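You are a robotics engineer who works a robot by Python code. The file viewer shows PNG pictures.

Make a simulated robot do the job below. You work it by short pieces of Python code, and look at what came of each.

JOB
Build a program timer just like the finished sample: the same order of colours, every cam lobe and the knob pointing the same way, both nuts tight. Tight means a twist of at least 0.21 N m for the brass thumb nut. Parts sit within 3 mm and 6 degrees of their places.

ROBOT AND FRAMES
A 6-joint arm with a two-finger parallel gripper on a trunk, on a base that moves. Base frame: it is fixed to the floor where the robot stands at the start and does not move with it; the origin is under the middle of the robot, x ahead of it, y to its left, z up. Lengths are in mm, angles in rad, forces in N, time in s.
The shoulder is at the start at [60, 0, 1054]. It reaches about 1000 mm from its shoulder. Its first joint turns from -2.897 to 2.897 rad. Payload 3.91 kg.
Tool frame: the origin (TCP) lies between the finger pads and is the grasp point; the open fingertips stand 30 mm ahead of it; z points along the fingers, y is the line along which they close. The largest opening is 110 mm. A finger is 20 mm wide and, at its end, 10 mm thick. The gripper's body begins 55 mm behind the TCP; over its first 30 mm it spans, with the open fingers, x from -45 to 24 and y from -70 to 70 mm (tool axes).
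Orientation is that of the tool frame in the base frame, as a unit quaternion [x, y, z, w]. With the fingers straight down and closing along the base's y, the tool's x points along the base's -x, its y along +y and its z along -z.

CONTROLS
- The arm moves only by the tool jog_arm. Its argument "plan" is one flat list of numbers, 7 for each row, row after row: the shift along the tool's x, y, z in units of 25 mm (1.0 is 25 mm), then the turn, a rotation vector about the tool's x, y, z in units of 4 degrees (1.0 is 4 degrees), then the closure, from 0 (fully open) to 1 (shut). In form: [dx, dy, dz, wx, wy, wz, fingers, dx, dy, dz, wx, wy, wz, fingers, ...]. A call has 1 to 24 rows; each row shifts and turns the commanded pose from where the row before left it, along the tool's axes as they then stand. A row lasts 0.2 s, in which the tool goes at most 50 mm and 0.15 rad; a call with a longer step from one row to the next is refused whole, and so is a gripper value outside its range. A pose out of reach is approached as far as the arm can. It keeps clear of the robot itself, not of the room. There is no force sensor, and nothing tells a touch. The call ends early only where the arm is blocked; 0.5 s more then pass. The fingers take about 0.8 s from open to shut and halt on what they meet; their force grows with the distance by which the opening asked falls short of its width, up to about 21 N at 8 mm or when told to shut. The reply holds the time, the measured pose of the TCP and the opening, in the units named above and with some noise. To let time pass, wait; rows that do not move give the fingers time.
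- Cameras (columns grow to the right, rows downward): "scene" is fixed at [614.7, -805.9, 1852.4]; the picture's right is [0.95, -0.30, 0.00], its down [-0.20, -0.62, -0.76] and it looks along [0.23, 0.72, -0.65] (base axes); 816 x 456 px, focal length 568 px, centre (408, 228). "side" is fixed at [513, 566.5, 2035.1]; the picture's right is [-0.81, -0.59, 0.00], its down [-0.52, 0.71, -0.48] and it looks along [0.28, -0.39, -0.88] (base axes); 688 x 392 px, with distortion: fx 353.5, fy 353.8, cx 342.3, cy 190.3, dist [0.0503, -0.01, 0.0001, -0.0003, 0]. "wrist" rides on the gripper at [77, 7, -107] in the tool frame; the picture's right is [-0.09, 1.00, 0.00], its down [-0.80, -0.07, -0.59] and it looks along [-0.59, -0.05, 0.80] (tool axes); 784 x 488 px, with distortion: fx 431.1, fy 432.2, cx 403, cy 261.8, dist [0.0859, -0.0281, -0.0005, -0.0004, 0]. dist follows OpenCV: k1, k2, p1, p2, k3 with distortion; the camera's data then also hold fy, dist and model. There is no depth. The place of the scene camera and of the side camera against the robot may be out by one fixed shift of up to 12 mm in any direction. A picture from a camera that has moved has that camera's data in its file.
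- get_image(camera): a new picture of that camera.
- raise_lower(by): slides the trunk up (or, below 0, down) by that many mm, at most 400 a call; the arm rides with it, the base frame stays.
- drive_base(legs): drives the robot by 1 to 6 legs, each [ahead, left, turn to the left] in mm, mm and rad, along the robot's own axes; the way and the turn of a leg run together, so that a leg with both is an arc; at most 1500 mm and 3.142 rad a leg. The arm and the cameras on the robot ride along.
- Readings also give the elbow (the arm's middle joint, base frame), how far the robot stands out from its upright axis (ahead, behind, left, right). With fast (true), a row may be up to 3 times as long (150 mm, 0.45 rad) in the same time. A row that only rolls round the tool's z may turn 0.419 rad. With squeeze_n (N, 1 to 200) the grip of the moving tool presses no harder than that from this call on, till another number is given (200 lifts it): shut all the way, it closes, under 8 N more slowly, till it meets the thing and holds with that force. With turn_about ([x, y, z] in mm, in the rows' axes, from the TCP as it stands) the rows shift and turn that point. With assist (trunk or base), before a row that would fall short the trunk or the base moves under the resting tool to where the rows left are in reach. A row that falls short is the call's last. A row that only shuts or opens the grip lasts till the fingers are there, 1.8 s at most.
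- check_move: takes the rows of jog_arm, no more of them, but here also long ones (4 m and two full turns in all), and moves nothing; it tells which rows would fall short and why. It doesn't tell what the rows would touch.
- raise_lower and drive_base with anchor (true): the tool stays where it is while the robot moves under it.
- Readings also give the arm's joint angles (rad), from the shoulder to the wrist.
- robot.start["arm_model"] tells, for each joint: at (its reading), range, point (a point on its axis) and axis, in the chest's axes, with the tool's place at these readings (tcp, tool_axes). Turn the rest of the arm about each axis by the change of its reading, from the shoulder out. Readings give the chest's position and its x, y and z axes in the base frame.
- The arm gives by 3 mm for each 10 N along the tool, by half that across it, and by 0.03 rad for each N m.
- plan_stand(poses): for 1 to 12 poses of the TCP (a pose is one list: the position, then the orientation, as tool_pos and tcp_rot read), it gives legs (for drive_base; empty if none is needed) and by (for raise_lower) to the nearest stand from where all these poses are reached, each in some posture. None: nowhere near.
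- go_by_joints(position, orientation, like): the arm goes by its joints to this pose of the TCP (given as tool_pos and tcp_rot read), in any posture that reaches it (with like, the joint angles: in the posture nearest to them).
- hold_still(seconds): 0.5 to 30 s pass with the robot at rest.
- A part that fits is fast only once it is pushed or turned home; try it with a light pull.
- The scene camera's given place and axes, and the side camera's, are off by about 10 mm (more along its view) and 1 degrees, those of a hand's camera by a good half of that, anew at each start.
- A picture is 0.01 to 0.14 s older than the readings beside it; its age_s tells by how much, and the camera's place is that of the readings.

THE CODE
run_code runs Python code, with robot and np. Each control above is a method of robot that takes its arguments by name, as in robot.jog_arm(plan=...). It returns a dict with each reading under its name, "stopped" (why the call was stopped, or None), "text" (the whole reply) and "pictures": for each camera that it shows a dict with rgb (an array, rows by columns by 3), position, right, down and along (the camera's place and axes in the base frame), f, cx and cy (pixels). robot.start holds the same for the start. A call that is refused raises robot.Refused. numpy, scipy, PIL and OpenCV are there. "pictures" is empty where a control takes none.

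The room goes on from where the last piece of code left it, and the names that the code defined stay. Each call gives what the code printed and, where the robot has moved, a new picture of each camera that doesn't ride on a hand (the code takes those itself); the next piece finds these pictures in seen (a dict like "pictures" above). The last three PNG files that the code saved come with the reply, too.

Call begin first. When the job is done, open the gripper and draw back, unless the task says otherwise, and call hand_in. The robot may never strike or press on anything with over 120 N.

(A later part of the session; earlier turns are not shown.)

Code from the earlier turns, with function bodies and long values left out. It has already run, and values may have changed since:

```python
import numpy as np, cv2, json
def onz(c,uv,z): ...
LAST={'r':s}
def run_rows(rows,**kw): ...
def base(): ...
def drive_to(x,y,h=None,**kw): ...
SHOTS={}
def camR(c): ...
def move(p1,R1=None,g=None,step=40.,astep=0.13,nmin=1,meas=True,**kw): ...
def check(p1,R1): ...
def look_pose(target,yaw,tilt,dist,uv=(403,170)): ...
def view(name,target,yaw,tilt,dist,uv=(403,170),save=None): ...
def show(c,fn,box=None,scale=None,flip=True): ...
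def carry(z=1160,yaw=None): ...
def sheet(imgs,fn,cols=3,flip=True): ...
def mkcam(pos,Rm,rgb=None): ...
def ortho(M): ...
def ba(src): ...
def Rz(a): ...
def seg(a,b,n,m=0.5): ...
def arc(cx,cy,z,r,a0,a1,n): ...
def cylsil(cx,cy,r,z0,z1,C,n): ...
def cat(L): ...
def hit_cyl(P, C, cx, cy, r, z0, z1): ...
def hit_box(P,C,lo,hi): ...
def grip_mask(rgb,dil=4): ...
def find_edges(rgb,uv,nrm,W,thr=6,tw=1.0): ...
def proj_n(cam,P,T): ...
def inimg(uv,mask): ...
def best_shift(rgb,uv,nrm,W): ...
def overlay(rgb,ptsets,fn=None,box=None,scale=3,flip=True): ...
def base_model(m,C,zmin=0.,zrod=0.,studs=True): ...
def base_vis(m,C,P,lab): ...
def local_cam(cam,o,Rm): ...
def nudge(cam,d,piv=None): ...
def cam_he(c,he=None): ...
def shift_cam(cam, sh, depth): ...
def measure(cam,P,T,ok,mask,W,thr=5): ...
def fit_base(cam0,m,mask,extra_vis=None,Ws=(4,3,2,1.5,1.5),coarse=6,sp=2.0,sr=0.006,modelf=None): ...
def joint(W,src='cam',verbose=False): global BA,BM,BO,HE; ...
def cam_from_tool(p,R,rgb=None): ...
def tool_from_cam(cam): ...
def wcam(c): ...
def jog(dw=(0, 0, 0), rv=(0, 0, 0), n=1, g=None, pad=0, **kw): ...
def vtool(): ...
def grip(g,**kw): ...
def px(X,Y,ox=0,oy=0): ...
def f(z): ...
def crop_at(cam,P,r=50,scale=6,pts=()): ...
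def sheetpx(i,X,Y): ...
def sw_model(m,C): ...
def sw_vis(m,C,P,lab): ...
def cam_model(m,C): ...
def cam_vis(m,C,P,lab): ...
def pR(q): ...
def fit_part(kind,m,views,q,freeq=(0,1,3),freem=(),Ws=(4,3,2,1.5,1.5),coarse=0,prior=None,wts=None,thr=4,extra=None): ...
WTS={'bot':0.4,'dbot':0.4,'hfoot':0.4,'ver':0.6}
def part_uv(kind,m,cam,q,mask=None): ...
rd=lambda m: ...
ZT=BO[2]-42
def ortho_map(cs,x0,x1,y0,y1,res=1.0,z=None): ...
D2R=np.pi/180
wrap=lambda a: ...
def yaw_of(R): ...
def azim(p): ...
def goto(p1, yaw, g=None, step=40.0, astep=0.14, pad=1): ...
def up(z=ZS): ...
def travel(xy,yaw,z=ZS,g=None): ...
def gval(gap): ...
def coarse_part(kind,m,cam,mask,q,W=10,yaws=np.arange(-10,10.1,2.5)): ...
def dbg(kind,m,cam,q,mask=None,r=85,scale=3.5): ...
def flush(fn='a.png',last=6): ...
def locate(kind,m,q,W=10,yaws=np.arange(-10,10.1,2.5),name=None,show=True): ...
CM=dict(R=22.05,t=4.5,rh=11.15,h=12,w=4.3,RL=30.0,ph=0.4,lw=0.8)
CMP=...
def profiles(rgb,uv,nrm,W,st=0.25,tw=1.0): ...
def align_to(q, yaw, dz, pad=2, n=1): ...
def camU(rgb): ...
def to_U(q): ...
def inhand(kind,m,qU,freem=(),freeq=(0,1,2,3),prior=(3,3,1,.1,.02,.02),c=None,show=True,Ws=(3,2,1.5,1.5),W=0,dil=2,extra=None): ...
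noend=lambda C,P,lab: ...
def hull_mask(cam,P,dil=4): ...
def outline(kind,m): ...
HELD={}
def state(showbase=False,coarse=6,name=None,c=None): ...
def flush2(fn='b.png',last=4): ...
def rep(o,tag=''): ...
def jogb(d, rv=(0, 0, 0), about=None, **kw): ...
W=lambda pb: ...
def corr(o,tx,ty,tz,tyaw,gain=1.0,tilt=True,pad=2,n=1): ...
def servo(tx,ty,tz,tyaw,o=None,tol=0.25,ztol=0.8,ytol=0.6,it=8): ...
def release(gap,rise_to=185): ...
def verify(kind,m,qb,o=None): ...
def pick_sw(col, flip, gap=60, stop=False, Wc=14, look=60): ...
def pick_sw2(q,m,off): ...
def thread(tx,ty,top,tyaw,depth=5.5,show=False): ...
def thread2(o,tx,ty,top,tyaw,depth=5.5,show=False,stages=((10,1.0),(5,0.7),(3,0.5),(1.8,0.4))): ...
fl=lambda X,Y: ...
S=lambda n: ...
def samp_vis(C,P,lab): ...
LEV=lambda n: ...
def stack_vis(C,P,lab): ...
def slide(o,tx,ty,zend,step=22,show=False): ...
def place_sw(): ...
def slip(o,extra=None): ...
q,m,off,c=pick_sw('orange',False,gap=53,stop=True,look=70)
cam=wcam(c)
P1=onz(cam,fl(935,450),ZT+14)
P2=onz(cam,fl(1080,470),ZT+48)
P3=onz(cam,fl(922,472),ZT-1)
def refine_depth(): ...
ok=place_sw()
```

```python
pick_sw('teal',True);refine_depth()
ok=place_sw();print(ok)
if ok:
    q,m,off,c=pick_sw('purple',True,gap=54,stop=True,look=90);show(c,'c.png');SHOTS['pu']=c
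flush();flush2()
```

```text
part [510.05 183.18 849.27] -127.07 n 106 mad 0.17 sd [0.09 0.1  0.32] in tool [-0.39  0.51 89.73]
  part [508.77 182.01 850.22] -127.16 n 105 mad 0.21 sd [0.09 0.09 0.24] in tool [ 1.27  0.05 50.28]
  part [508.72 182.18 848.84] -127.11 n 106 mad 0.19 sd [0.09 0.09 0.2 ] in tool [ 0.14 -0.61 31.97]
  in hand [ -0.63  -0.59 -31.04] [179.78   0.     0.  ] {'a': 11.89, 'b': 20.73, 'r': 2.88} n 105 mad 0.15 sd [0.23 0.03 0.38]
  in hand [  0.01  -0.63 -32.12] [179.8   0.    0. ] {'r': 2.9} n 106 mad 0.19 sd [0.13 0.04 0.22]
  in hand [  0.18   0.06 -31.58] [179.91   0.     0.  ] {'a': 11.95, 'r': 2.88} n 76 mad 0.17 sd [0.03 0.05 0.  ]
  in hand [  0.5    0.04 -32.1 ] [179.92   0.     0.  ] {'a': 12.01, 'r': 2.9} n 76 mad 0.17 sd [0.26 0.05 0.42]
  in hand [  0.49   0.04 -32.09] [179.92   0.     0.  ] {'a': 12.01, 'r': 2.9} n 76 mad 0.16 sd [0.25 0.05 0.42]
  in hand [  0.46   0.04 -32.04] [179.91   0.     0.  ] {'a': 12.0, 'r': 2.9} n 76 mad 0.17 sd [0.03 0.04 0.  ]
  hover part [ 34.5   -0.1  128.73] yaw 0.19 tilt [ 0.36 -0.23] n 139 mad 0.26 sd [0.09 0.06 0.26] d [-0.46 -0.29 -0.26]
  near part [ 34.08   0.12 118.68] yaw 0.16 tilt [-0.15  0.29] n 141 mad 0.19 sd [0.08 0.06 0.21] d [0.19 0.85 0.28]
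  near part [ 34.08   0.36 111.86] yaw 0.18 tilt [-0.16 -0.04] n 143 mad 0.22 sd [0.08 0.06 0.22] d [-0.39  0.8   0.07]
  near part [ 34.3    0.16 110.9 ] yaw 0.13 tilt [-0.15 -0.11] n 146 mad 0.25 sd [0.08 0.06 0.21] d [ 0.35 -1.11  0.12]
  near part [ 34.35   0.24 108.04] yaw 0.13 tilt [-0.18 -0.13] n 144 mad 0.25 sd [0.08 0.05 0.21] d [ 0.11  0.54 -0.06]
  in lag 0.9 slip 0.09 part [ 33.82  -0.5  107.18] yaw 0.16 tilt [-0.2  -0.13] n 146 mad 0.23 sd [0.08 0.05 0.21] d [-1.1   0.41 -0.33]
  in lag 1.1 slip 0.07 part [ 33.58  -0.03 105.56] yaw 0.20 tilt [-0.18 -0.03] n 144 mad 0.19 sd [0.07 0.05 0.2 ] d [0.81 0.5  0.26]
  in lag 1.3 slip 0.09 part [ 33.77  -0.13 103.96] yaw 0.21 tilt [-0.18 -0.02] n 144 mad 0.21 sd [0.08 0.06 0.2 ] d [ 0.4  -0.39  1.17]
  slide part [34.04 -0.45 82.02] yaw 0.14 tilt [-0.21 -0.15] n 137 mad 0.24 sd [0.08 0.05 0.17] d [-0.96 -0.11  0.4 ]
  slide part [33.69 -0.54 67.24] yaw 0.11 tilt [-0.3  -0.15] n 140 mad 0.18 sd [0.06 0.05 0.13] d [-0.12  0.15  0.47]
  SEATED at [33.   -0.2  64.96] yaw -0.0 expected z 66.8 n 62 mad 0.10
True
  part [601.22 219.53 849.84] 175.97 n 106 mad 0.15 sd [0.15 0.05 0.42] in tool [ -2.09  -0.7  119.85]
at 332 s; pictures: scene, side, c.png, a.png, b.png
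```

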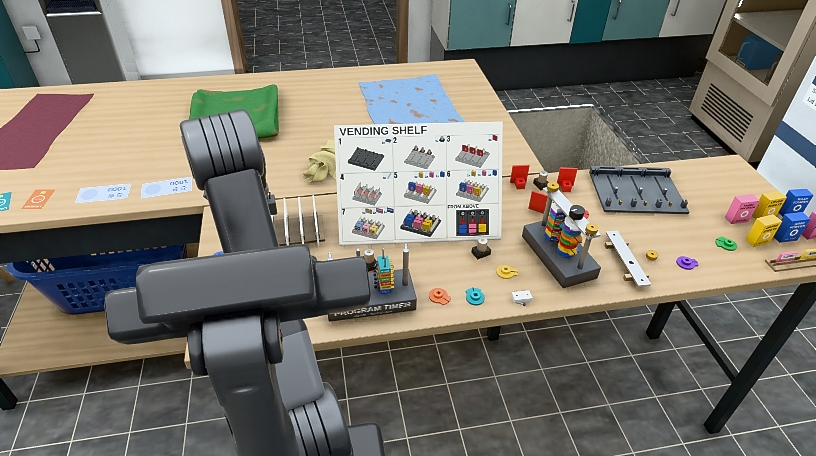

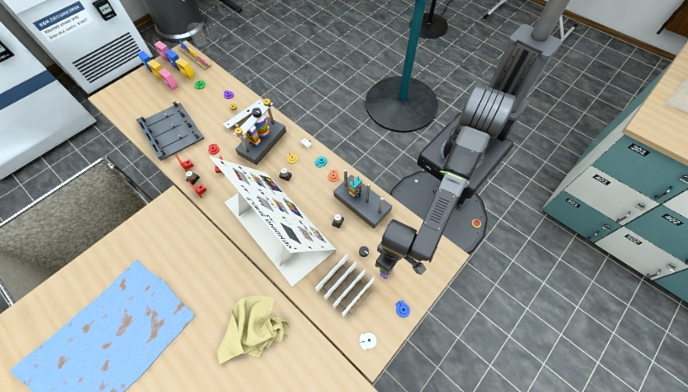

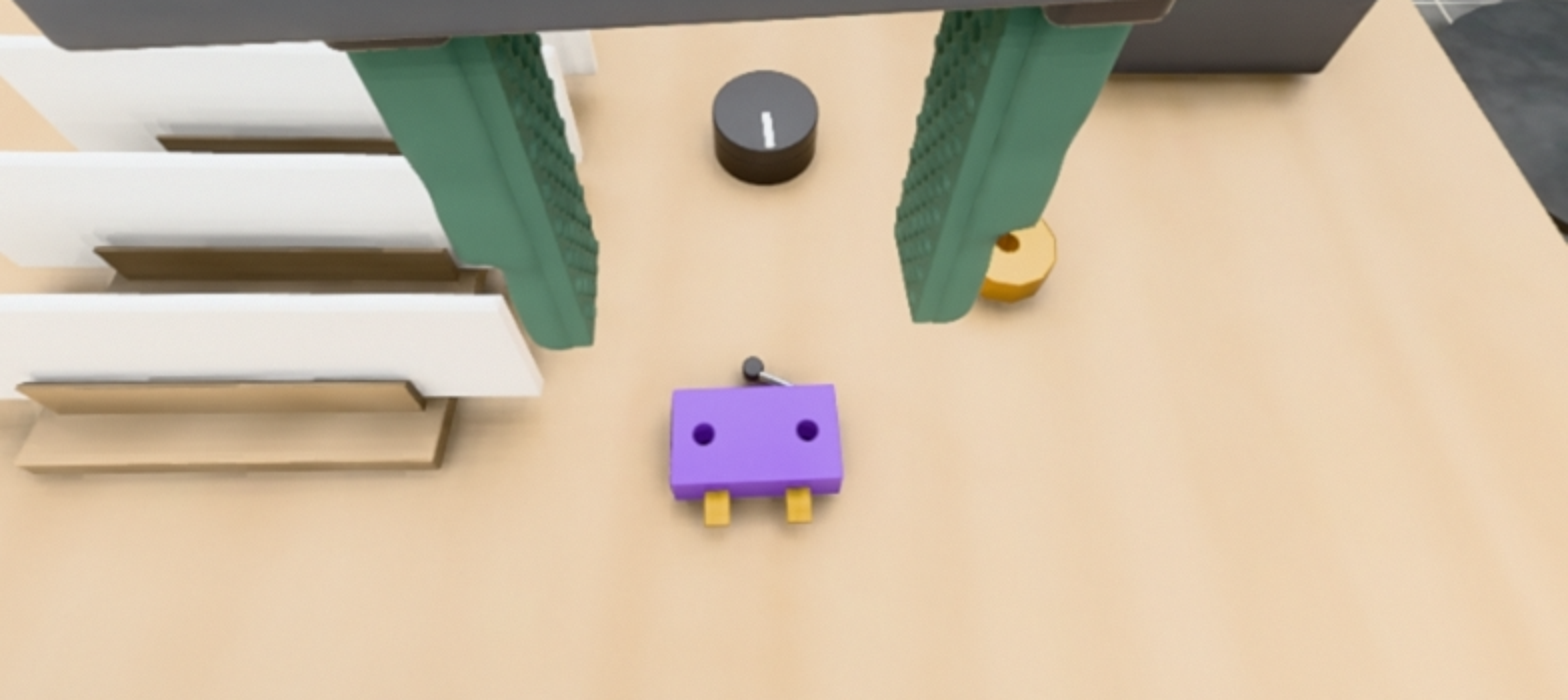

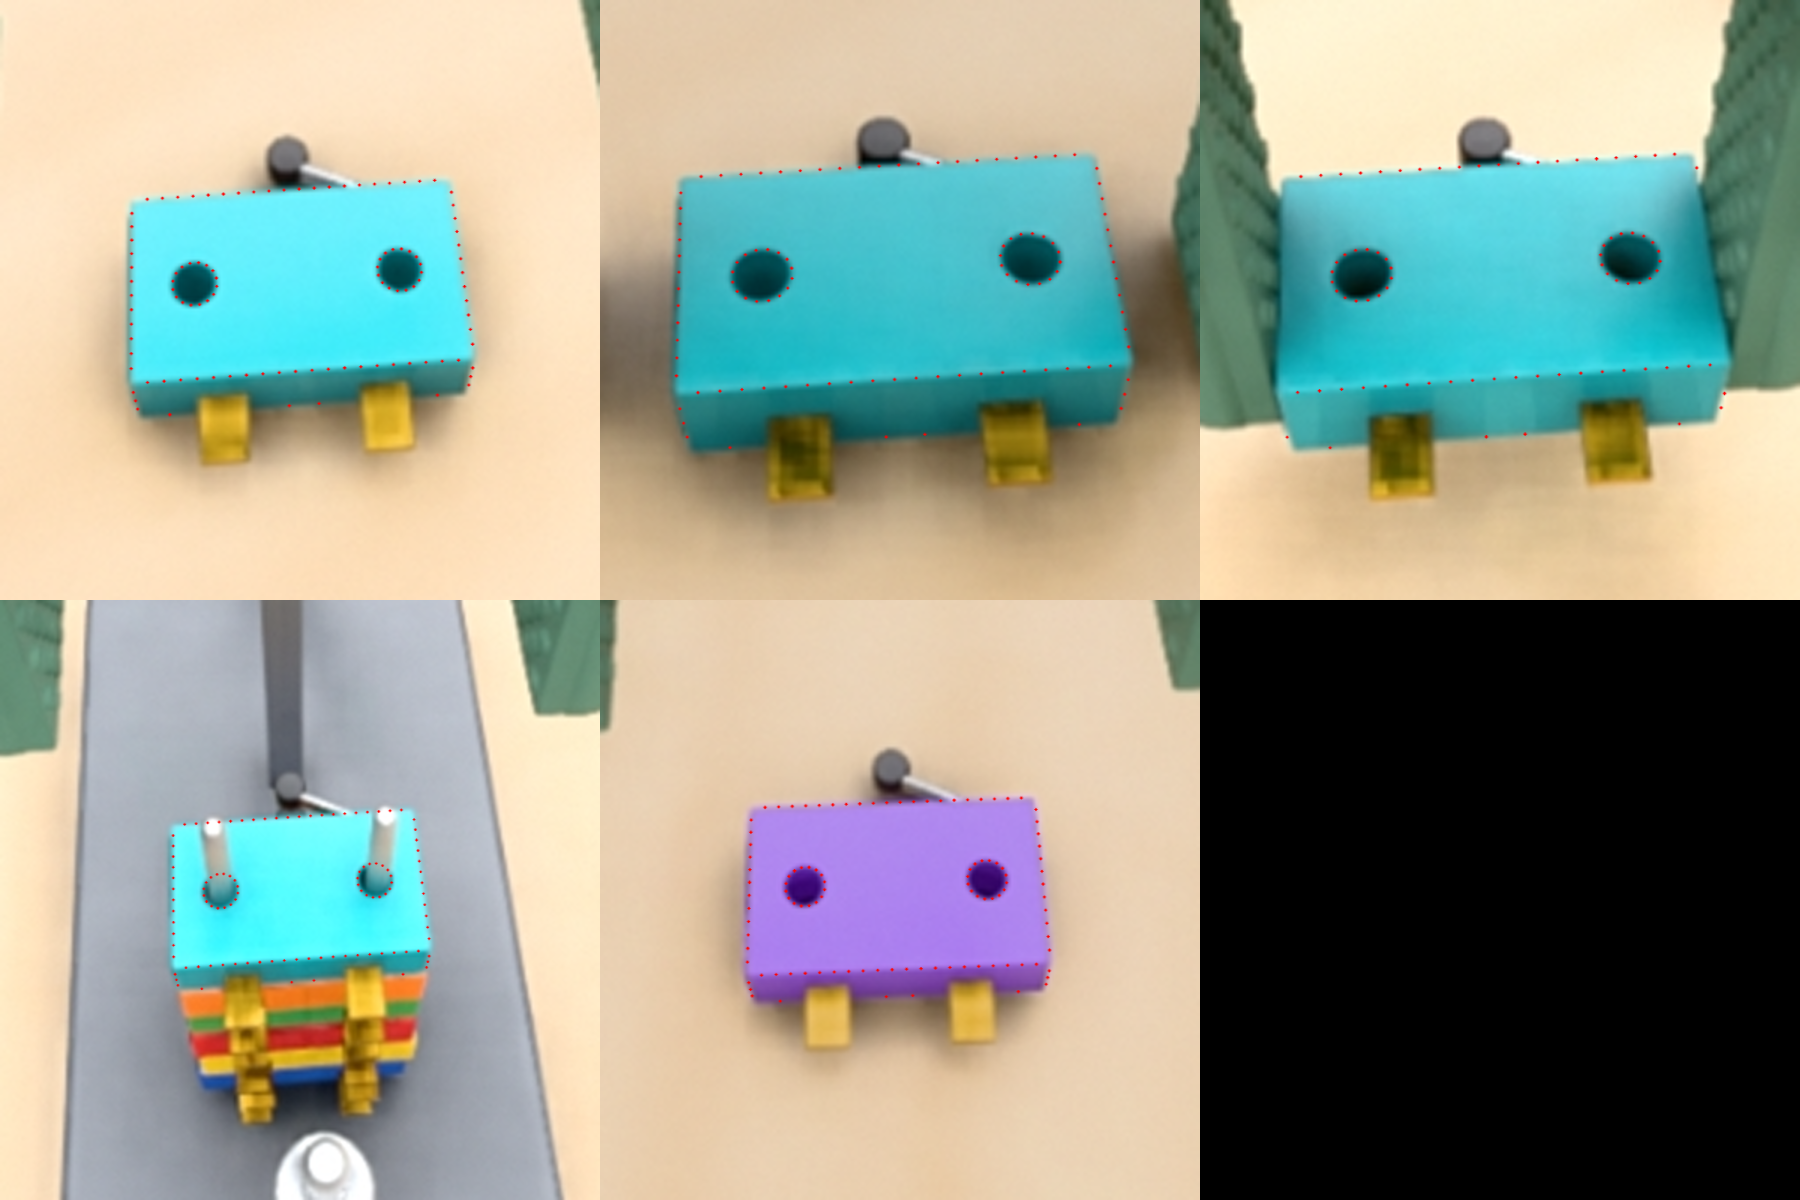

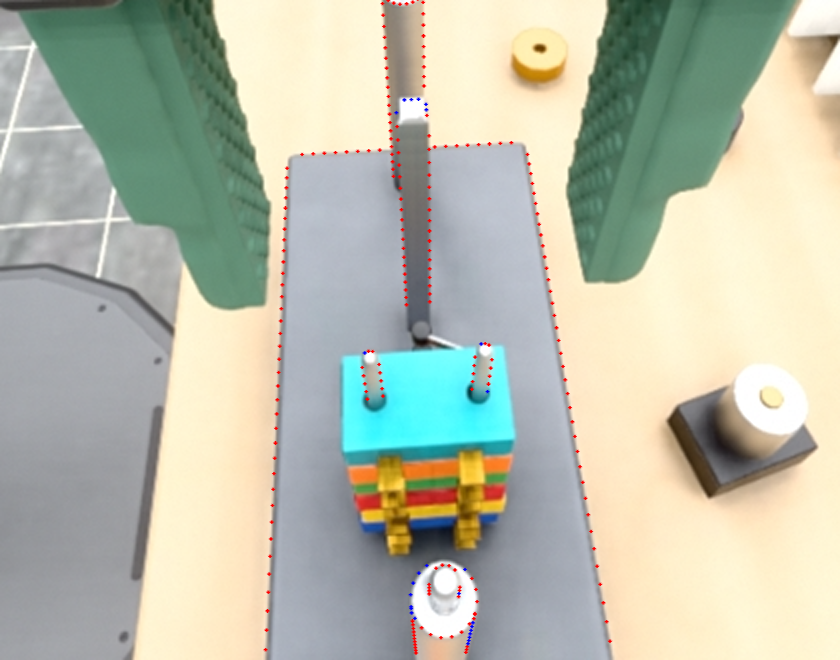

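```python
cam=wcam(c);Pb=onz(cam,fl(543,394),ZT+5);print(Pb,pR(q).T@(Pb-q[:3]))
for hh in(40,45,50,55,60,70):
    Pt=onz(cam,fl(499,295),ZT+hh);print(hh,pR(q).T@(Pt-q[:3]))
```

```text
[620.36 274.56 854.8 ] [-15.23 -56.24   4.96]
40 [-25.99 -61.13  39.96]
45 [-23.19 -59.54  44.96]
50 [-20.39 -57.95  49.96]
55 [-17.6  -56.37  54.96]
60 [-14.8  -54.78  59.96]
70 [ -9.2  -51.6   69.96]
at 332 s; pictures: none, as the robot has not moved
```

```python
pick_sw2(q,m,off);refine_depth()
ok=place_sw();print(ok)
flush();flush2()
```

```text
part [601.78 220.27 850.04] 175.86 n 106 mad 0.19 sd [0.11 0.04 0.22] in tool [ 0.29 -0.55 50.05]
  part [601.8  218.99 848.75] 175.8 n 106 mad 0.23 sd [0.13 0.04 0.22] in tool [-0.02 -0.18 31.95]
  in hand [ -0.37  -0.08 -31.28] [-179.84    0.      0.  ] {'a': 11.96, 'b': 20.71, 'r': 2.86} n 106 mad 0.10 sd [0.22 0.03 0.37]
  in hand [  0.08  -0.16 -32.06] [-179.85    0.      0.  ] {'r': 2.88} n 106 mad 0.22 sd [0.14 0.04 0.23]
  in hand [ -0.73   0.04 -31.67] [180.15   0.     0.  ] {'a': 11.96, 'r': 2.87} n 76 mad 0.17 sd [0.03 0.04 0.  ]
  in hand [ -0.89   0.04 -31.41] [180.13   0.     0.  ] {'a': 11.92, 'r': 2.83} n 76 mad 0.16 sd [0.24 0.04 0.4 ]
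  in hand [ -0.86   0.05 -31.45] [180.15   0.     0.  ] {'a': 11.94, 'r': 2.87} n 76 mad 0.17 sd [0.24 0.04 0.39]
  in hand [ -0.68   0.04 -31.75] [180.15   0.     0.  ] {'a': 11.96, 'r': 2.88} n 76 mad 0.18 sd [0.03 0.04 0.  ]
  hover part [ 35.23  -0.2  128.86] yaw -0.00 tilt [ 0.58 -0.11] n 134 mad 0.29 sd [0.09 0.06 0.26] d [ 0.65  0.54 -0.82]
  near part [ 33.29  -0.09 118.12] yaw 0.11 tilt [-0.23  0.22] n 143 mad 0.21 sd [0.08 0.06 0.23] d [-0.16  0.32 -1.13]
  near part [ 34.01  -0.42 111.89] yaw -0.03 tilt [ 0.2  -0.44] n 143 mad 0.22 sd [0.08 0.06 0.21] d [-0.09  0.89 -0.72]
  near part [ 33.8    0.69 110.48] yaw 0.07 tilt [ 0.17 -0.32] n 135 mad 0.21 sd [0.08 0.06 0.21] d [-0.16  0.22 -0.38]
  near part [ 34.04  -0.77 109.36] yaw 0.04 tilt [ 0.19 -0.42] n 142 mad 0.21 sd [0.08 0.06 0.22] d [-1.77  0.68  0.52]
  trim part [ 33.4    0.35 108.96] yaw 0.06 tilt [-0.01 -0.39] n 137 mad 0.20 sd [0.1  0.06 0.2 ] d [ 0.45  0.12 -0.21]
  trim part [ 33.18   0.35 109.06] yaw 0.06 tilt [ 0.   -0.37] n 138 mad 0.20 sd [0.1  0.06 0.2 ] d [ 0.13  0.11 -0.09]
  trim part [ 35.31  -0.07 109.22] yaw 0.00 tilt [ 0.23 -0.42] n 146 mad 0.24 sd [0.08 0.06 0.21] d [-0.56 -0.61 -1.2 ]
  trim part [ 33.99  -0.43 108.98] yaw 0.01 tilt [ 0.19 -0.46] n 141 mad 0.25 sd [0.08 0.06 0.21] d [ 0.26  0.5  -1.37]
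  in lag 0.0 slip 0.08 part [ 33.33  -0.31 107.21] yaw 0.03 tilt [ 0.02 -0.45] n 139 mad 0.15 sd [0.08 0.05 0.19] d [-0.22  0.22 -0.24]
  in lag 0.0 slip 0.06 part [ 33.85  -0.42 105.43] yaw -0.01 tilt [ 0.2  -0.44] n 140 mad 0.25 sd [0.08 0.05 0.21] d [-0.2  -0.38 -0.15]
  in lag 0.1 slip 0.07 part [ 34.2   -0.7  103.72] yaw 0.02 tilt [ 0.16 -0.49] n 140 mad 0.21 sd [0.08 0.05 0.2 ] d [-0.6  -1.07 -0.28]
  in lag 0.4 slip 0.06 part [ 34.03  -0.62 102.14] yaw 0.05 tilt [ 0.03 -0.41] n 142 mad 0.19 sd [0.09 0.06 0.19] d [-0.31 -0.21  0.09]
  slide part [34.33 -0.45 80.65] yaw 0.00 tilt [ 0.13 -0.52] n 137 mad 0.22 sd [0.07 0.06 0.16] d [-0.81  0.13 -0.94]
  SEATED at [33.68  0.01 78.4 ] yaw -0.1 expected z 79.8 n 70 mad 0.15
True
at 358 s; pictures: scene, side, a.png, b.png
```

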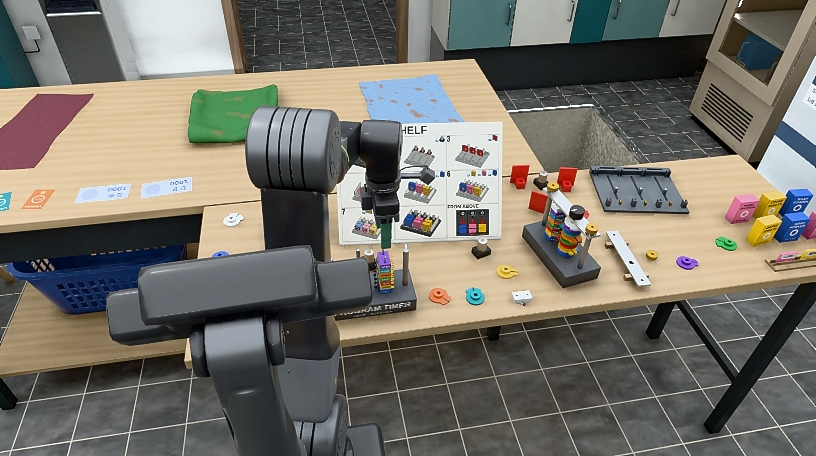

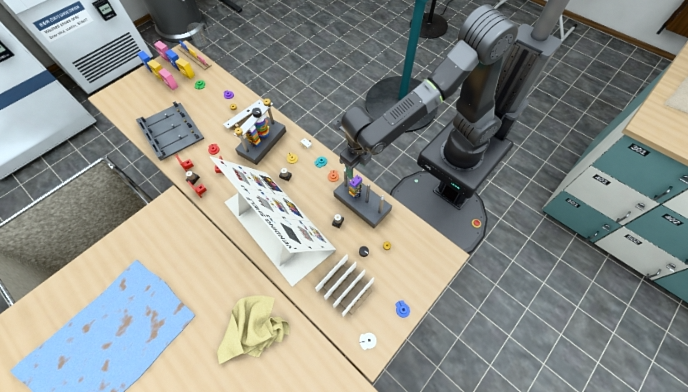

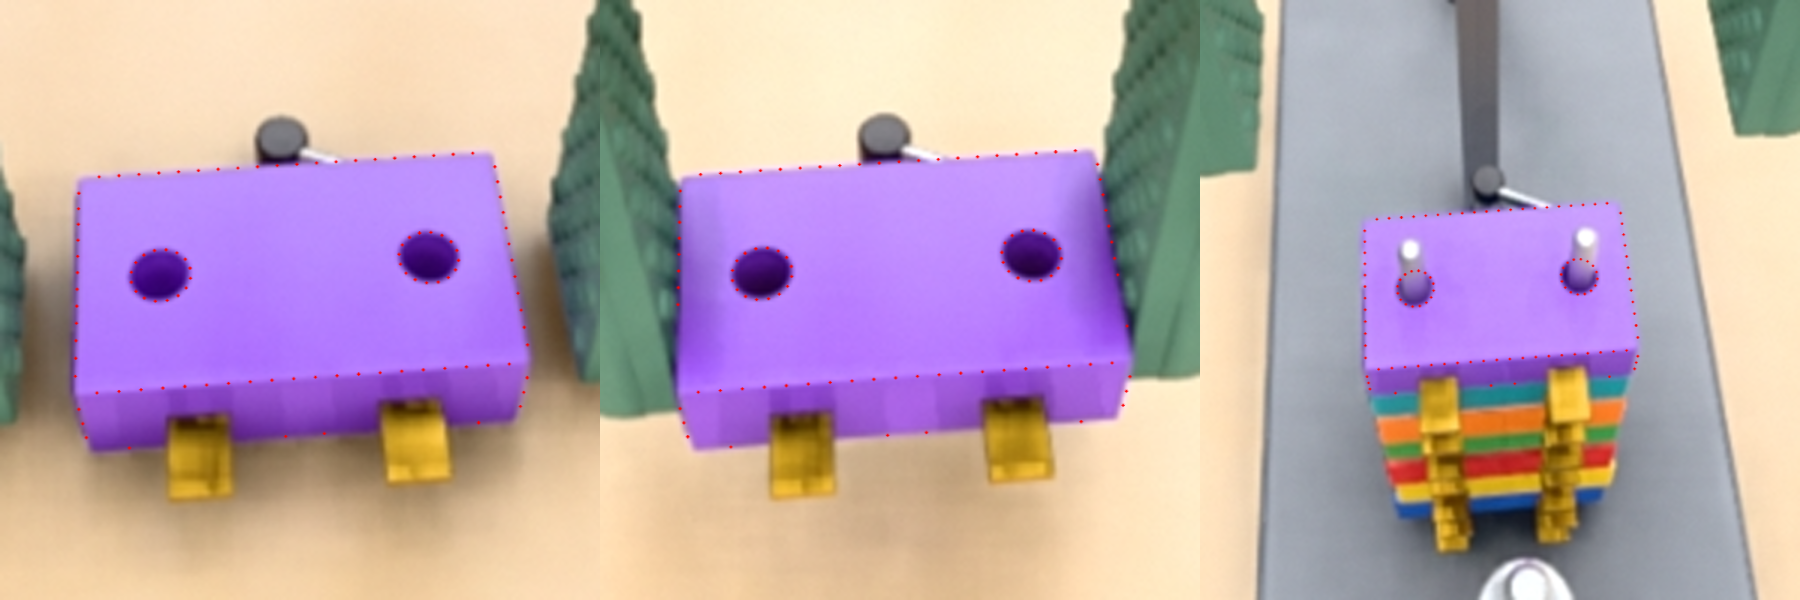

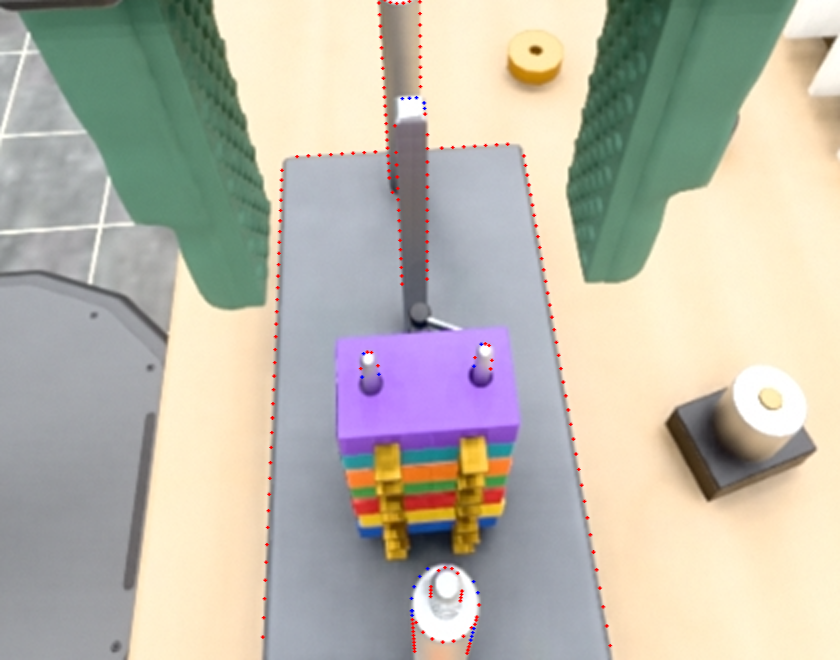

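```python
pick_sw('white',False);refine_depth();flush()
```

```text
part [1153.16  -43.6   851.95] 81.31 n 105 mad 0.37 sd [0.05 0.17 0.35] in tool [ 1.12 -1.26 86.95]
  part [1153.25  -44.53  851.06] 81.5 n 102 mad 0.32 sd [0.04 0.13 0.22] in tool [-0.18 -0.03 51.04]
  part [1153.36  -44.52  851.36] 81.37 n 105 mad 0.16 sd [0.03 0.11 0.17] in tool [-0.54  0.32 32.24]
  in hand [  0.61   0.31 -32.34] [-0.19  0.    0.  ] {'a': 11.95, 'b': 20.99, 'r': 2.7} n 105 mad 0.12 sd [0.29 0.03 0.47]
  in hand [  0.67   0.31 -32.43] [-0.18  0.    0.  ] {'r': 2.7} n 105 mad 0.13 sd [0.1  0.03 0.16]
  in hand [  0.4    0.05 -32.38] [0.32 0.   0.  ] {'a': 12.04, 'r': 2.76} n 75 mad 0.16 sd [0.03 0.05 0.  ]
  in hand [  0.04   0.06 -31.79] [0.33 0.   0.  ] {'a': 12.04, 'r': 2.74} n 75 mad 0.17 sd [0.24 0.04 0.4 ]
  in hand [  0.11   0.06 -31.83] [0.28 0.   0.  ] {'a': 12.1, 'r': 2.68} n 55 mad 0.09 sd [0.22 0.04 0.37]
  in hand [  0.39   0.05 -32.3 ] [0.27 0.   0.  ] {'a': 12.14, 'r': 2.68} n 55 mad 0.12 sd [0.04 0.04 0.  ]
at 369 s; pictures: scene, side, a.png
```

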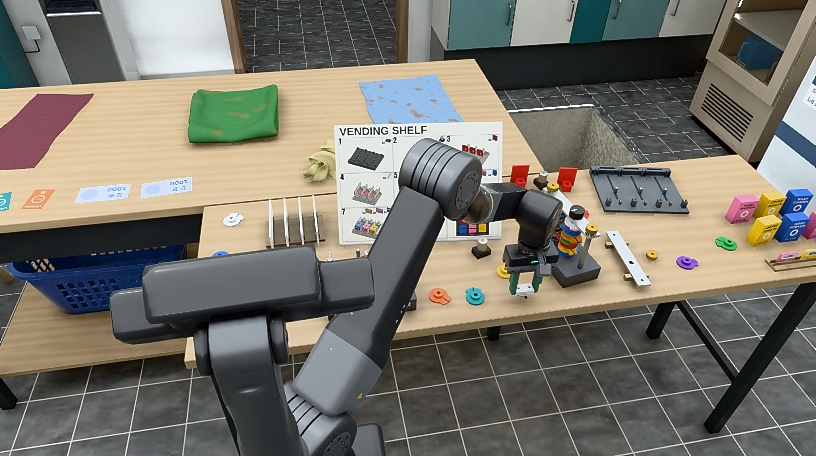

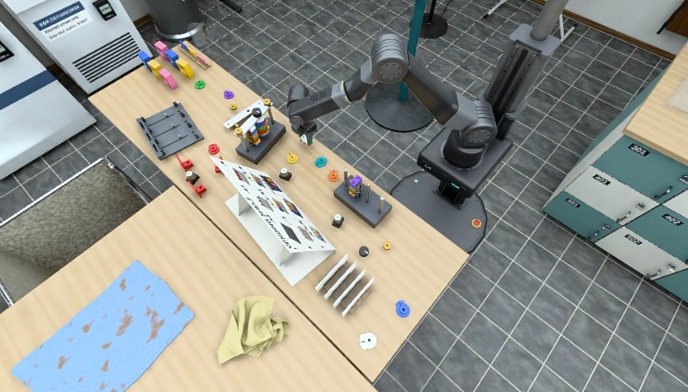

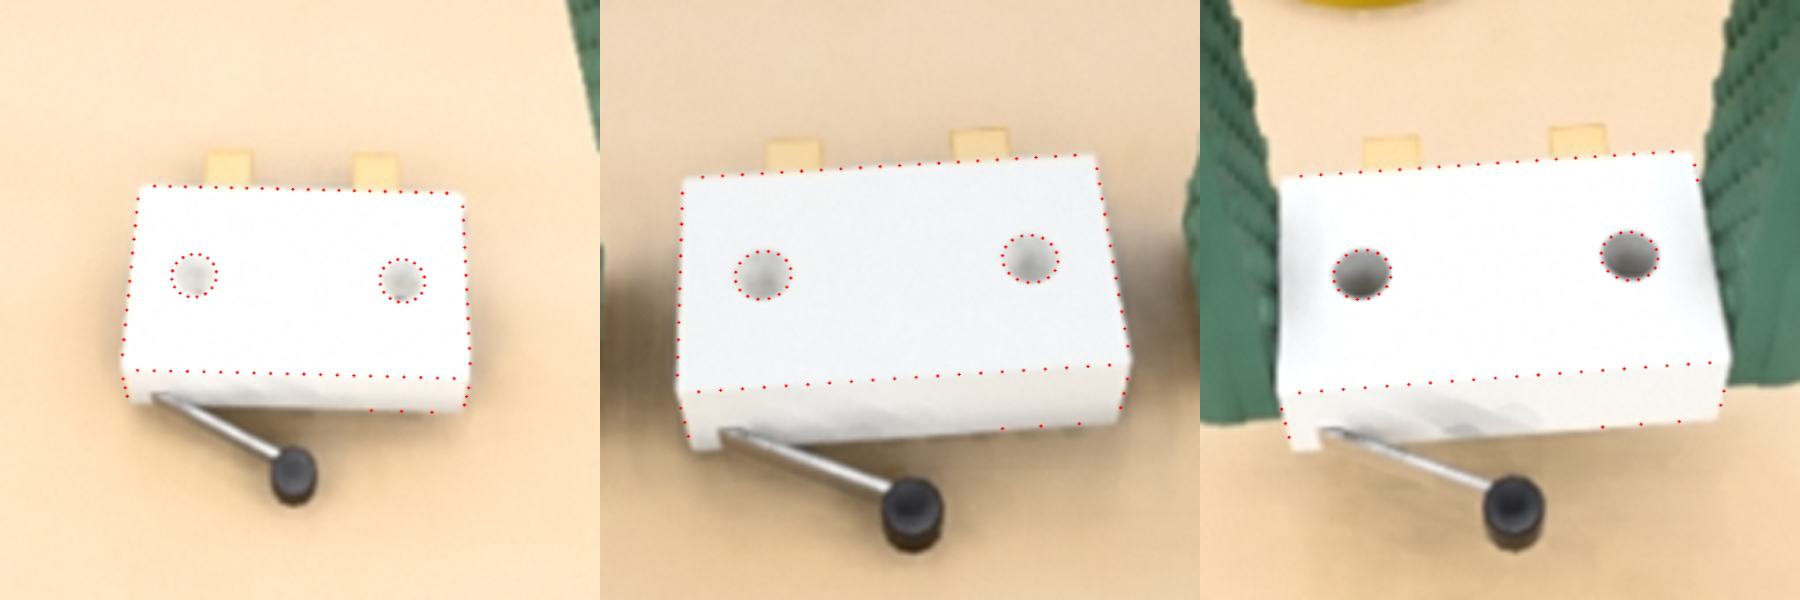

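```python
ok=place_sw();print(ok)
flush();flush2()
```

```text
hover part [ 34.36   0.93 129.12] yaw 0.13 tilt [-0.19 -0.29] n 75 mad 0.12 sd [0.14 0.05 0.28] d [-0.89  0.72  0.03]
  near part [ 34.13   0.31 117.6 ] yaw 0.02 tilt [0.31 0.21] n 97 mad 0.17 sd [0.14 0.05 0.31] d [-0.13 -0.04 -0.28]
  near part [ 34.13   0.01 112.72] yaw 0.02 tilt [-0.2 -0.1] n 95 mad 0.15 sd [0.13 0.04 0.29] d [-0.65  0.6   0.21]
  near part [ 34.56   0.12 109.95] yaw 0.06 tilt [-0.27 -0.08] n 96 mad 0.16 sd [0.13 0.04 0.28] d [-0.05 -0.42 -0.01]
  near part [ 33.15   0.22 109.44] yaw 0.05 tilt [-0.87 -0.06] n 100 mad 0.16 sd [0.14 0.05 0.29] d [ 0.45 -0.2  -0.27]
  trim part [ 33.48   0.21 109.72] yaw 0.09 tilt [-0.88 -0.03] n 101 mad 0.16 sd [0.14 0.05 0.29] d [ 0.47 -0.17 -0.31]
  trim part [ 33.48   0.21 109.68] yaw 0.08 tilt [-0.89 -0.03] n 102 mad 0.16 sd [0.14 0.06 0.3 ] d [ 0.47 -0.16 -0.35]
  trim part [ 33.46   0.2  109.68] yaw 0.08 tilt [-0.87 -0.03] n 102 mad 0.19 sd [0.15 0.06 0.29] d [ 0.44 -0.17 -0.33]
  trim part [ 35.18  -0.81 110.08] yaw 0.11 tilt [-0.24 -0.11] n 88 mad 0.20 sd [0.14 0.06 0.3 ] d [-0.54 -1.31  1.15]
  in lag -0.4 slip 0.02 part [ 33.94  -0.47 107.85] yaw 0.17 tilt [-0.81 -0.06] n 89 mad 0.15 sd [0.13 0.06 0.27] d [-1.96 -1.26 -0.64]
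  in lag 0.2 slip -0.02 part [ 34.79  -0.44 106.66] yaw 0.09 tilt [-0.4  -0.05] n 81 mad 0.18 sd [0.13 0.05 0.27] d [-0.47 -0.28  0.33]
  in lag -0.4 slip -0.01 part [ 34.24   0.19 104.23] yaw 0.11 tilt [-0.97  0.03] n 97 mad 0.21 sd [0.15 0.08 0.29] d [ 0.23 -0.43 -0.05]
  in lag -0.0 slip -0.01 part [ 34.81  -0.18 102.84] yaw 0.08 tilt [-0.18 -0.05] n 84 mad 0.17 sd [0.13 0.05 0.27] d [ 0.01 -0.36  0.34]
  in lag -0.2 slip -0.00 part [ 34.12  -0.11 100.91] yaw 0.06 tilt [-0.3  -0.09] n 96 mad 0.17 sd [0.13 0.04 0.26] d [-0.27  0.58  0.24]
  slide part [33.54 -0.09 93.39] yaw 0.07 tilt [-0.87  0.02] n 96 mad 0.18 sd [0.13 0.07 0.26] d [ 0.13 -0.03 -0.12]
  SEATED at [33.64 -0.12 93.34] yaw 0.0 expected z 92.8 n 54 mad 0.17
True
at 386 s; pictures: scene, side, a.png, b.png
```

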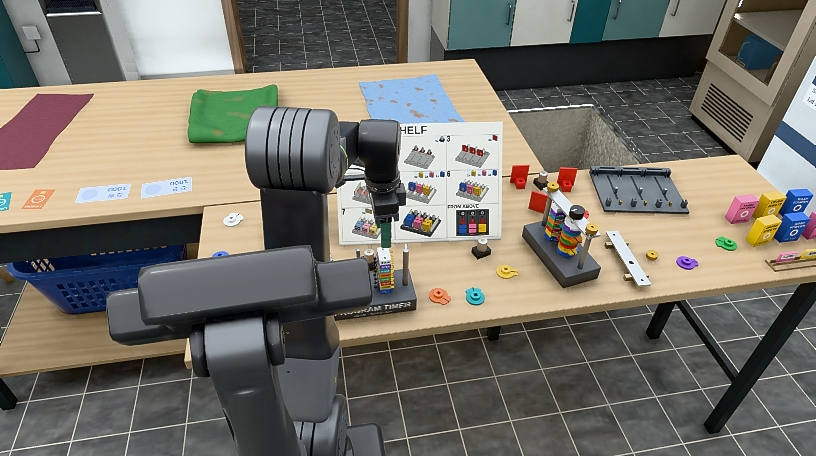

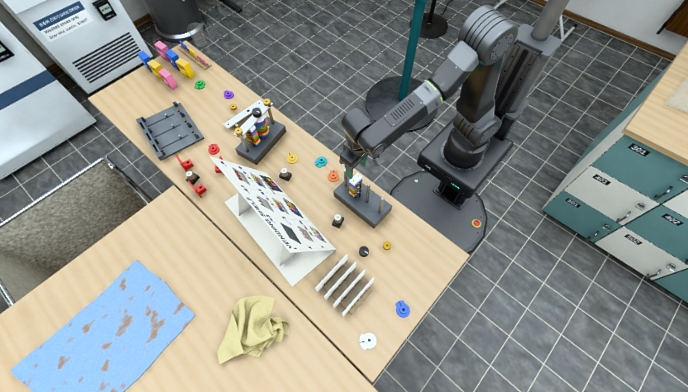

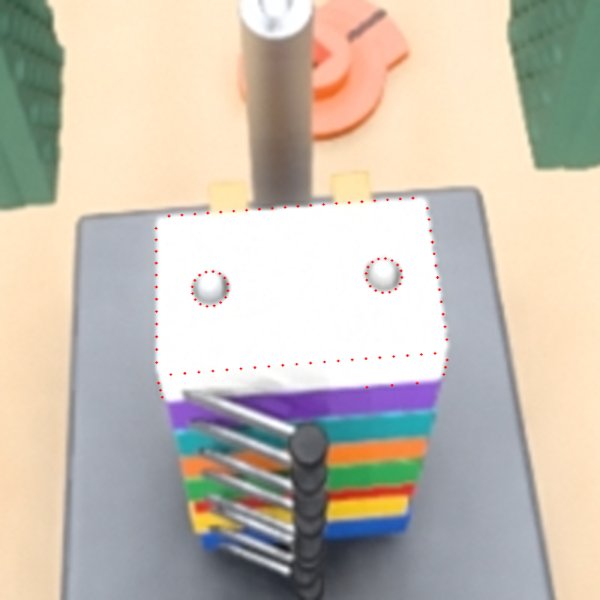

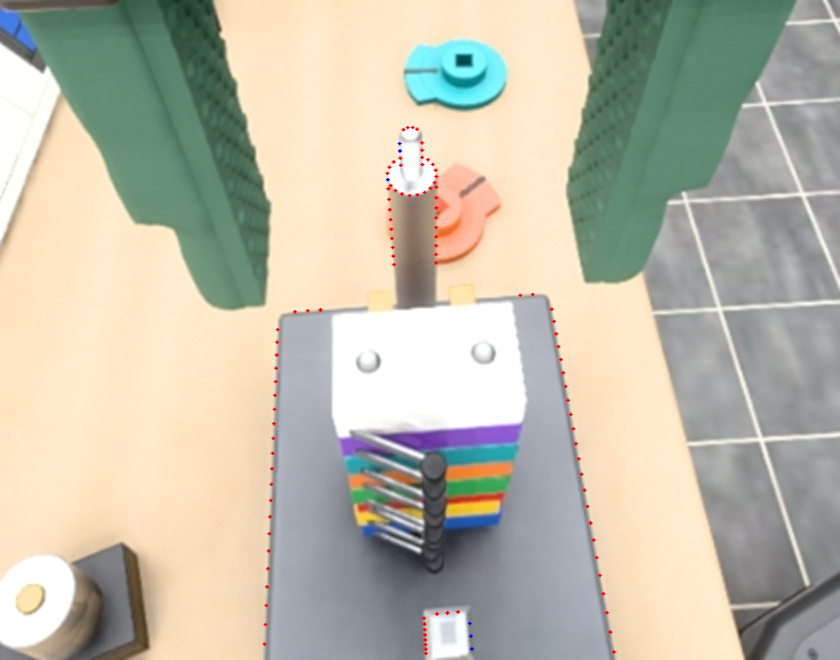

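```python
src10=r'''
LOBE={'blue':(.40,.72),'yellow':(.27,.55),'red':(.45,.8),'green':(.75,1.15),'orange':(.40,.72),'teal':(.7,1.1),'purple':(.33,.62),'white':(.8,1.25)}
TDIR={'blue':-90,'yellow':180,'red':0,'green':-90,'orange':180,'teal':0,'purple':-90,'white':180}
WTS['line']=0.0
def cmodel(col): return dict(CM,ph=LOBE[col][0],pg=LOBE[col][1],col=col)
def pick_cam(col,head=0.,gap=62,Wc=14,look=60):
    # head: the tool's heading against the timer base when the cam is put on (deg)
    x_,y_,a_=CMP[col];q=np.array([x_,y_,ZT,a_*D2R,0,0]);m=cmodel(col);off=(head-TDIR[col])*D2R
    travel((x_,y_),q[3]+off,g=gval(gap))
    goto([x_,y_,ZT+36+look],q[3]+off,pad=2,step=30)
    q,inf,c=locate('cam',m,q,W=Wc,yaws=np.arange(-12,12.1,2));assert inf['mad']<0.6 and inf['n']>70 and abs(q[2]-ZT)<4
    return q,m,off,c
def cam_down(q,m,off):
    q[2]=(q[2]+ZT)/2
    align_to(q,q[3]+off,36+16)
    q,inf,c=locate('cam',m,q,W=6,yaws=[0],show=False);assert inf['mad']<0.6 and inf['n']>70 and abs(q[2]-ZT)<4
    q[2]=(q[2]+ZT)/2
    align_to(q,q[3]+off,36.2)
    q,inf,c=locate('cam',m,q,W=6,yaws=[0],name='pre',show=False);qU=to_U(q)
    for i in range(2):
        if abs(qU[1])>1.0 or abs(qU[0])>1.5 or not -36.9<qU[2]<-35.5:
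            align_to(q,q[3]+off,36.2);q,inf,c=locate('cam',m,q,W=4,yaws=[0],name='pre',show=False);qU=to_U(q)
    qa,m2,inf,c=inhand('cam',m,qU,freem=['rh','w'],c=c,prior=(3,3,3,.1,1,1))
    return qa,m2
'''
open('vis10.py','w').write(src10);exec(src10)
CM=dict(R=21.95,t=4.5,rh=11.05,h=12,w=4.45,RL=29.95,ph=0.4,lw=0.8)
q,m,off,c=pick_cam('blue');SHOTS['cb0']=c
qa,m2=cam_down(q,m,off)
q3,m3,inf,c=inhand('cam',m,qa,freem=['rh','w','t','RL'],c=SHOTS['pre'],prior=(3,3,3,.1,1,1))
flush();show(c,'b.png')
```

```text
part [492.55 293.63 849.34] -33.2 n 119 mad 0.24 sd [0.13 0.15 0.39] in tool [ 1.84 -1.66 95.16]
  part [493.05 293.26 851.6 ] -32.35 n 141 mad 0.22 sd [0.06 0.08 0.18] in tool [-1.26  0.11 52.51]
  part [492.31 293.46 851.02] -32.62 n 137 mad 0.25 sd [0.06 0.08 0.16] in tool [ 0.85  0.39 35.08]
  part [492.37 292.7  850.09] -33.84 n 142 mad 0.26 sd [0.06 0.08 0.16] in tool [ 0.48 -0.43 36.21]
  in hand [ -0.44  -0.42 -36.26] [-90.96   0.     0.  ] {'rh': 11.12, 'w': 4.35} n 135 mad 0.25 sd [0.1  0.03 0.17]
  in hand [ -0.59  -0.47 -36.22] [-90.35   0.     0.  ] {'rh': 11.23, 'w': 4.38, 't': 4.75, 'RL': 29.72} n 139 mad 0.21 sd [0.1  0.03 0.21]
at 395 s; pictures: scene, side, a.png, b.png
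```

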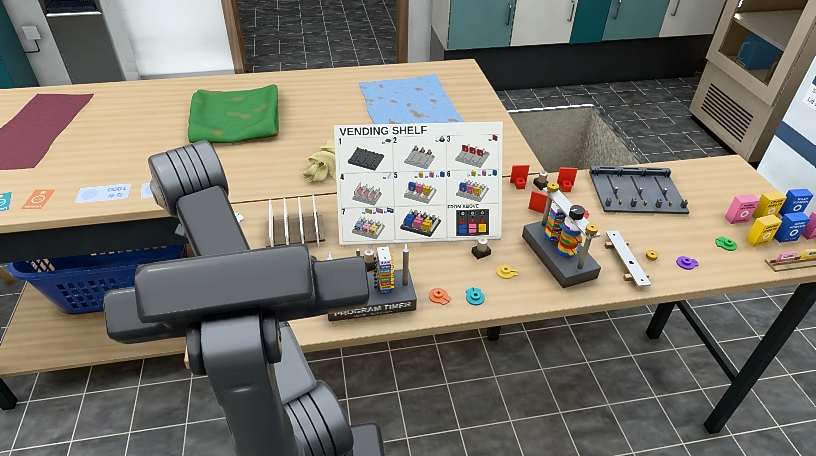

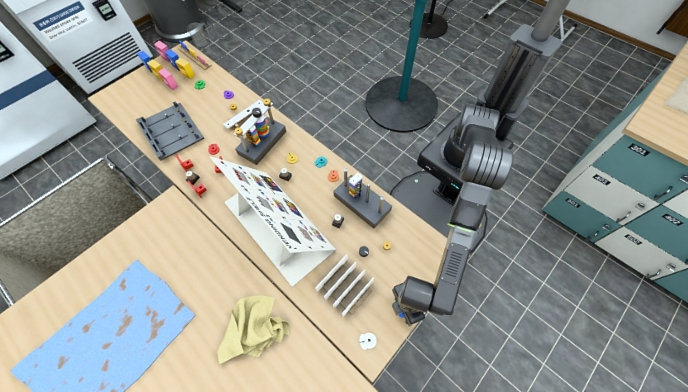

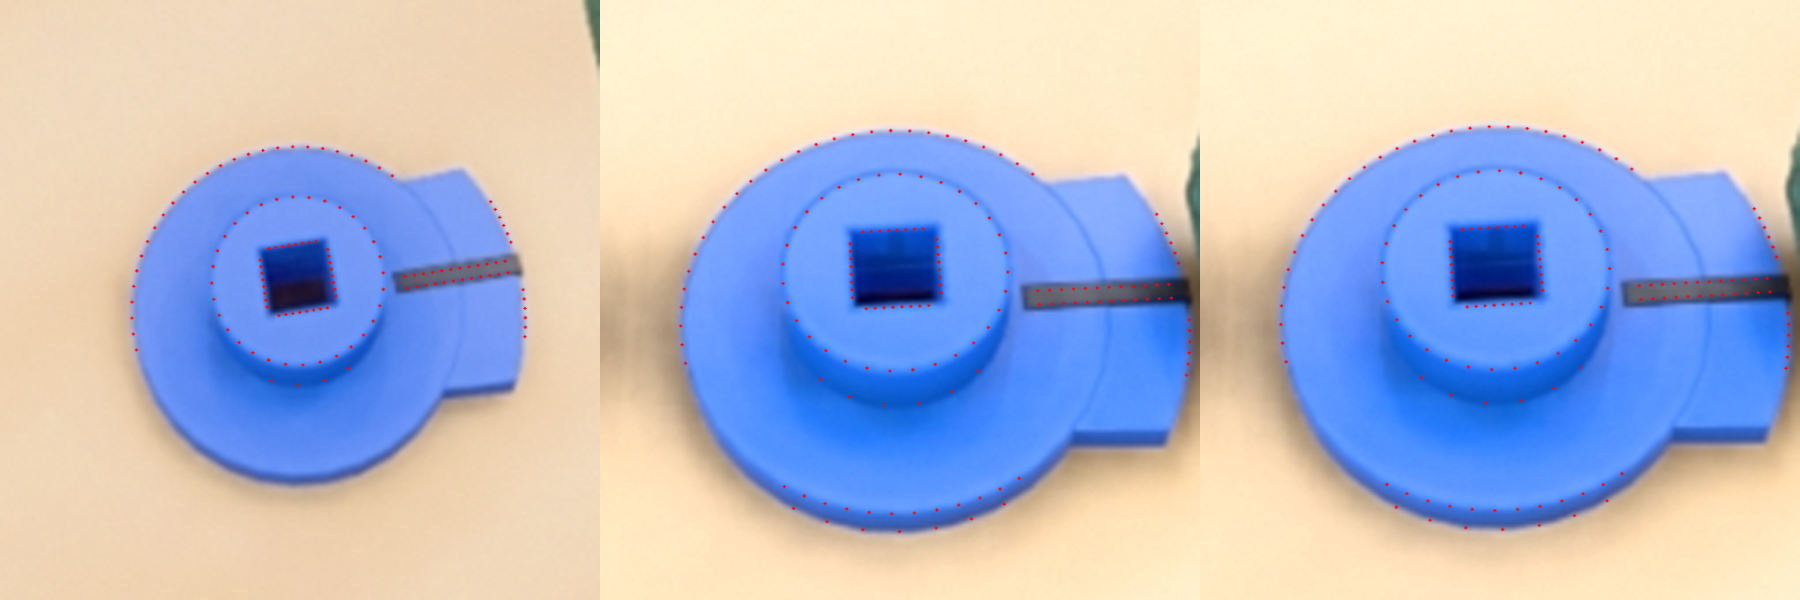

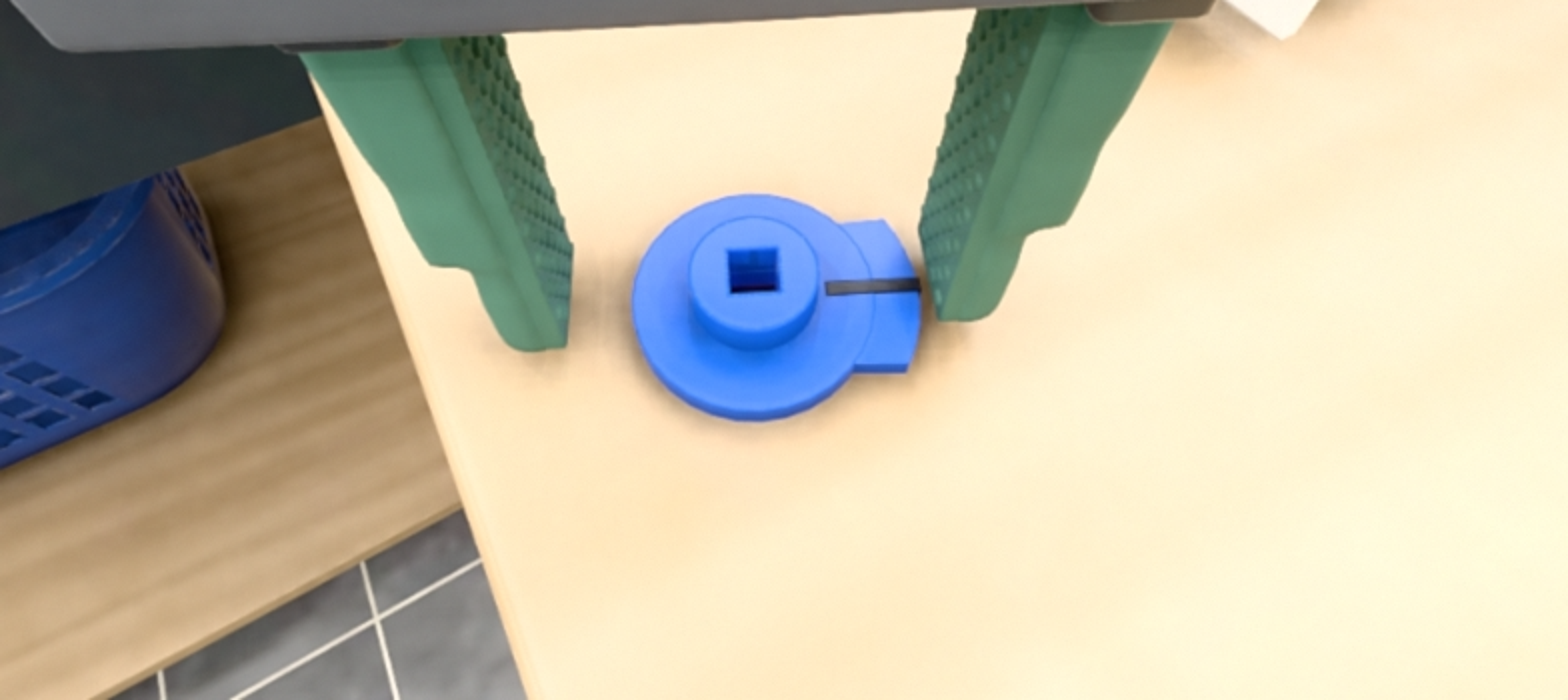

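```python
src4b=open('vis4.py').read().replace("L.append((*arc(0,0,0,R_,pg,2*np.pi-pg,30),'dbot'))","L.append((*arc(0,0,m.get('zb',0),R_,pg,2*np.pi-pg,30),'dbot'))").replace("for l in lab[idx]])\n            D.append","for l in lab[idx]])*np.where((lab[idx]=='line')&(W>2),0,1)\n            D.append")
open('vis4.py','w').write(src4b);exec(src4b);WTS['line']=0.7
CM=dict(R=21.95,t=4.0,rh=11.15,h=12,w=4.45,RL=29.85,ph=0.4,lw=1.1,zb=-1.)
m=cmodel('blue')
q3,m3,inf,c=inhand('cam',m,qa,freem=['rh','w','t','RL','lw','zb'],c=SHOTS['pre'],prior=(3,3,3,.1,1,1),Ws=(3,2,2,1.5,1.5))
for l in np.unique(inf['lab']): print(l,np.round(inf['res'][inf['lab']==l],1))
qa,m2,inf,c=inhand('cam',m,qa,freem=['rh','w'],c=SHOTS['pre'],prior=(3,3,3,.1,1,1))
flush()
```

```text
in hand [ -0.62  -0.46 -36.15] [-90.81   0.     0.  ] {'rh': 11.21, 'w': 4.38, 't': 4.71, 'RL': 29.72, 'lw': 1.58, 'zb': -0.04} n 153 mad 0.18 sd [0.1  0.03 0.22]
dbot [ 0.1  0.  -0.4  0.   0.1  0.1  0.1]
disc [ 0.   0.2 -0.   0.1  0.1  0.2 -0.2  0.   0.  -0.2 -0.1  0.2  0.  -0.   0.1 -0.1 -0.1 -0.1 -0.1 -0.2 -0.  -0.2 -0.1  0.1 -0.   0.2 -0.1 -0.1 -0.   0.3  0.
  0.2  0.1 -0.1 -0.2 -0.  -0.   0.1 -0.   0.1]
hfoot [-0.6 -0.6 -0.8 -0.6 -0.7 -0.7]
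hole [-0.3 -0.2 -0.3 -0.4 -0.5 -0.6 -0.7 -0.7  0.1  0.  -0.  -0.  -0.1 -0.1  0.3  0.3  0.9  0.8  0.7  1.2  1.2  1.1  1.   0.9 -0.  -0.2 -0.3  0.3  0.3  0.1  0.
 -0.2]
hub [ 0.6  0.3  0.4  0.2  0.2  0.2  0.1 -0.1  0.2  0.2  0.2  0.3  0.4  0.5  0.7  1.   1.   0.8 -0.1 -0.2 -0.4 -0.3 -0.6 -0.4 -0.7 -0.6 -0.4 -0.3 -0.5 -0.5  0.5
  0.9]
line [ 0.4  0.2  0.1 -0.1 -0.2 -0.1  0.3  0.1 -0.  -0.1 -0.1 -0.2  0.  -0.1 -0.   0.4  0.3  0.2  0.  -0.1 -0.2 -0.3 -0.1  0. ]
lobe [ 0.5  0.  -0.   0.   0.2 -0.  -0.1 -0.1 -0.  -0.2  0.2 -0.1]
  in hand [ -0.46  -0.45 -35.81] [-89.64   0.     0.  ] {'rh': 10.89, 'w': 4.34} n 139 mad 0.19 sd [0.08 0.03 0.15]
at 395 s; pictures: a.png
```

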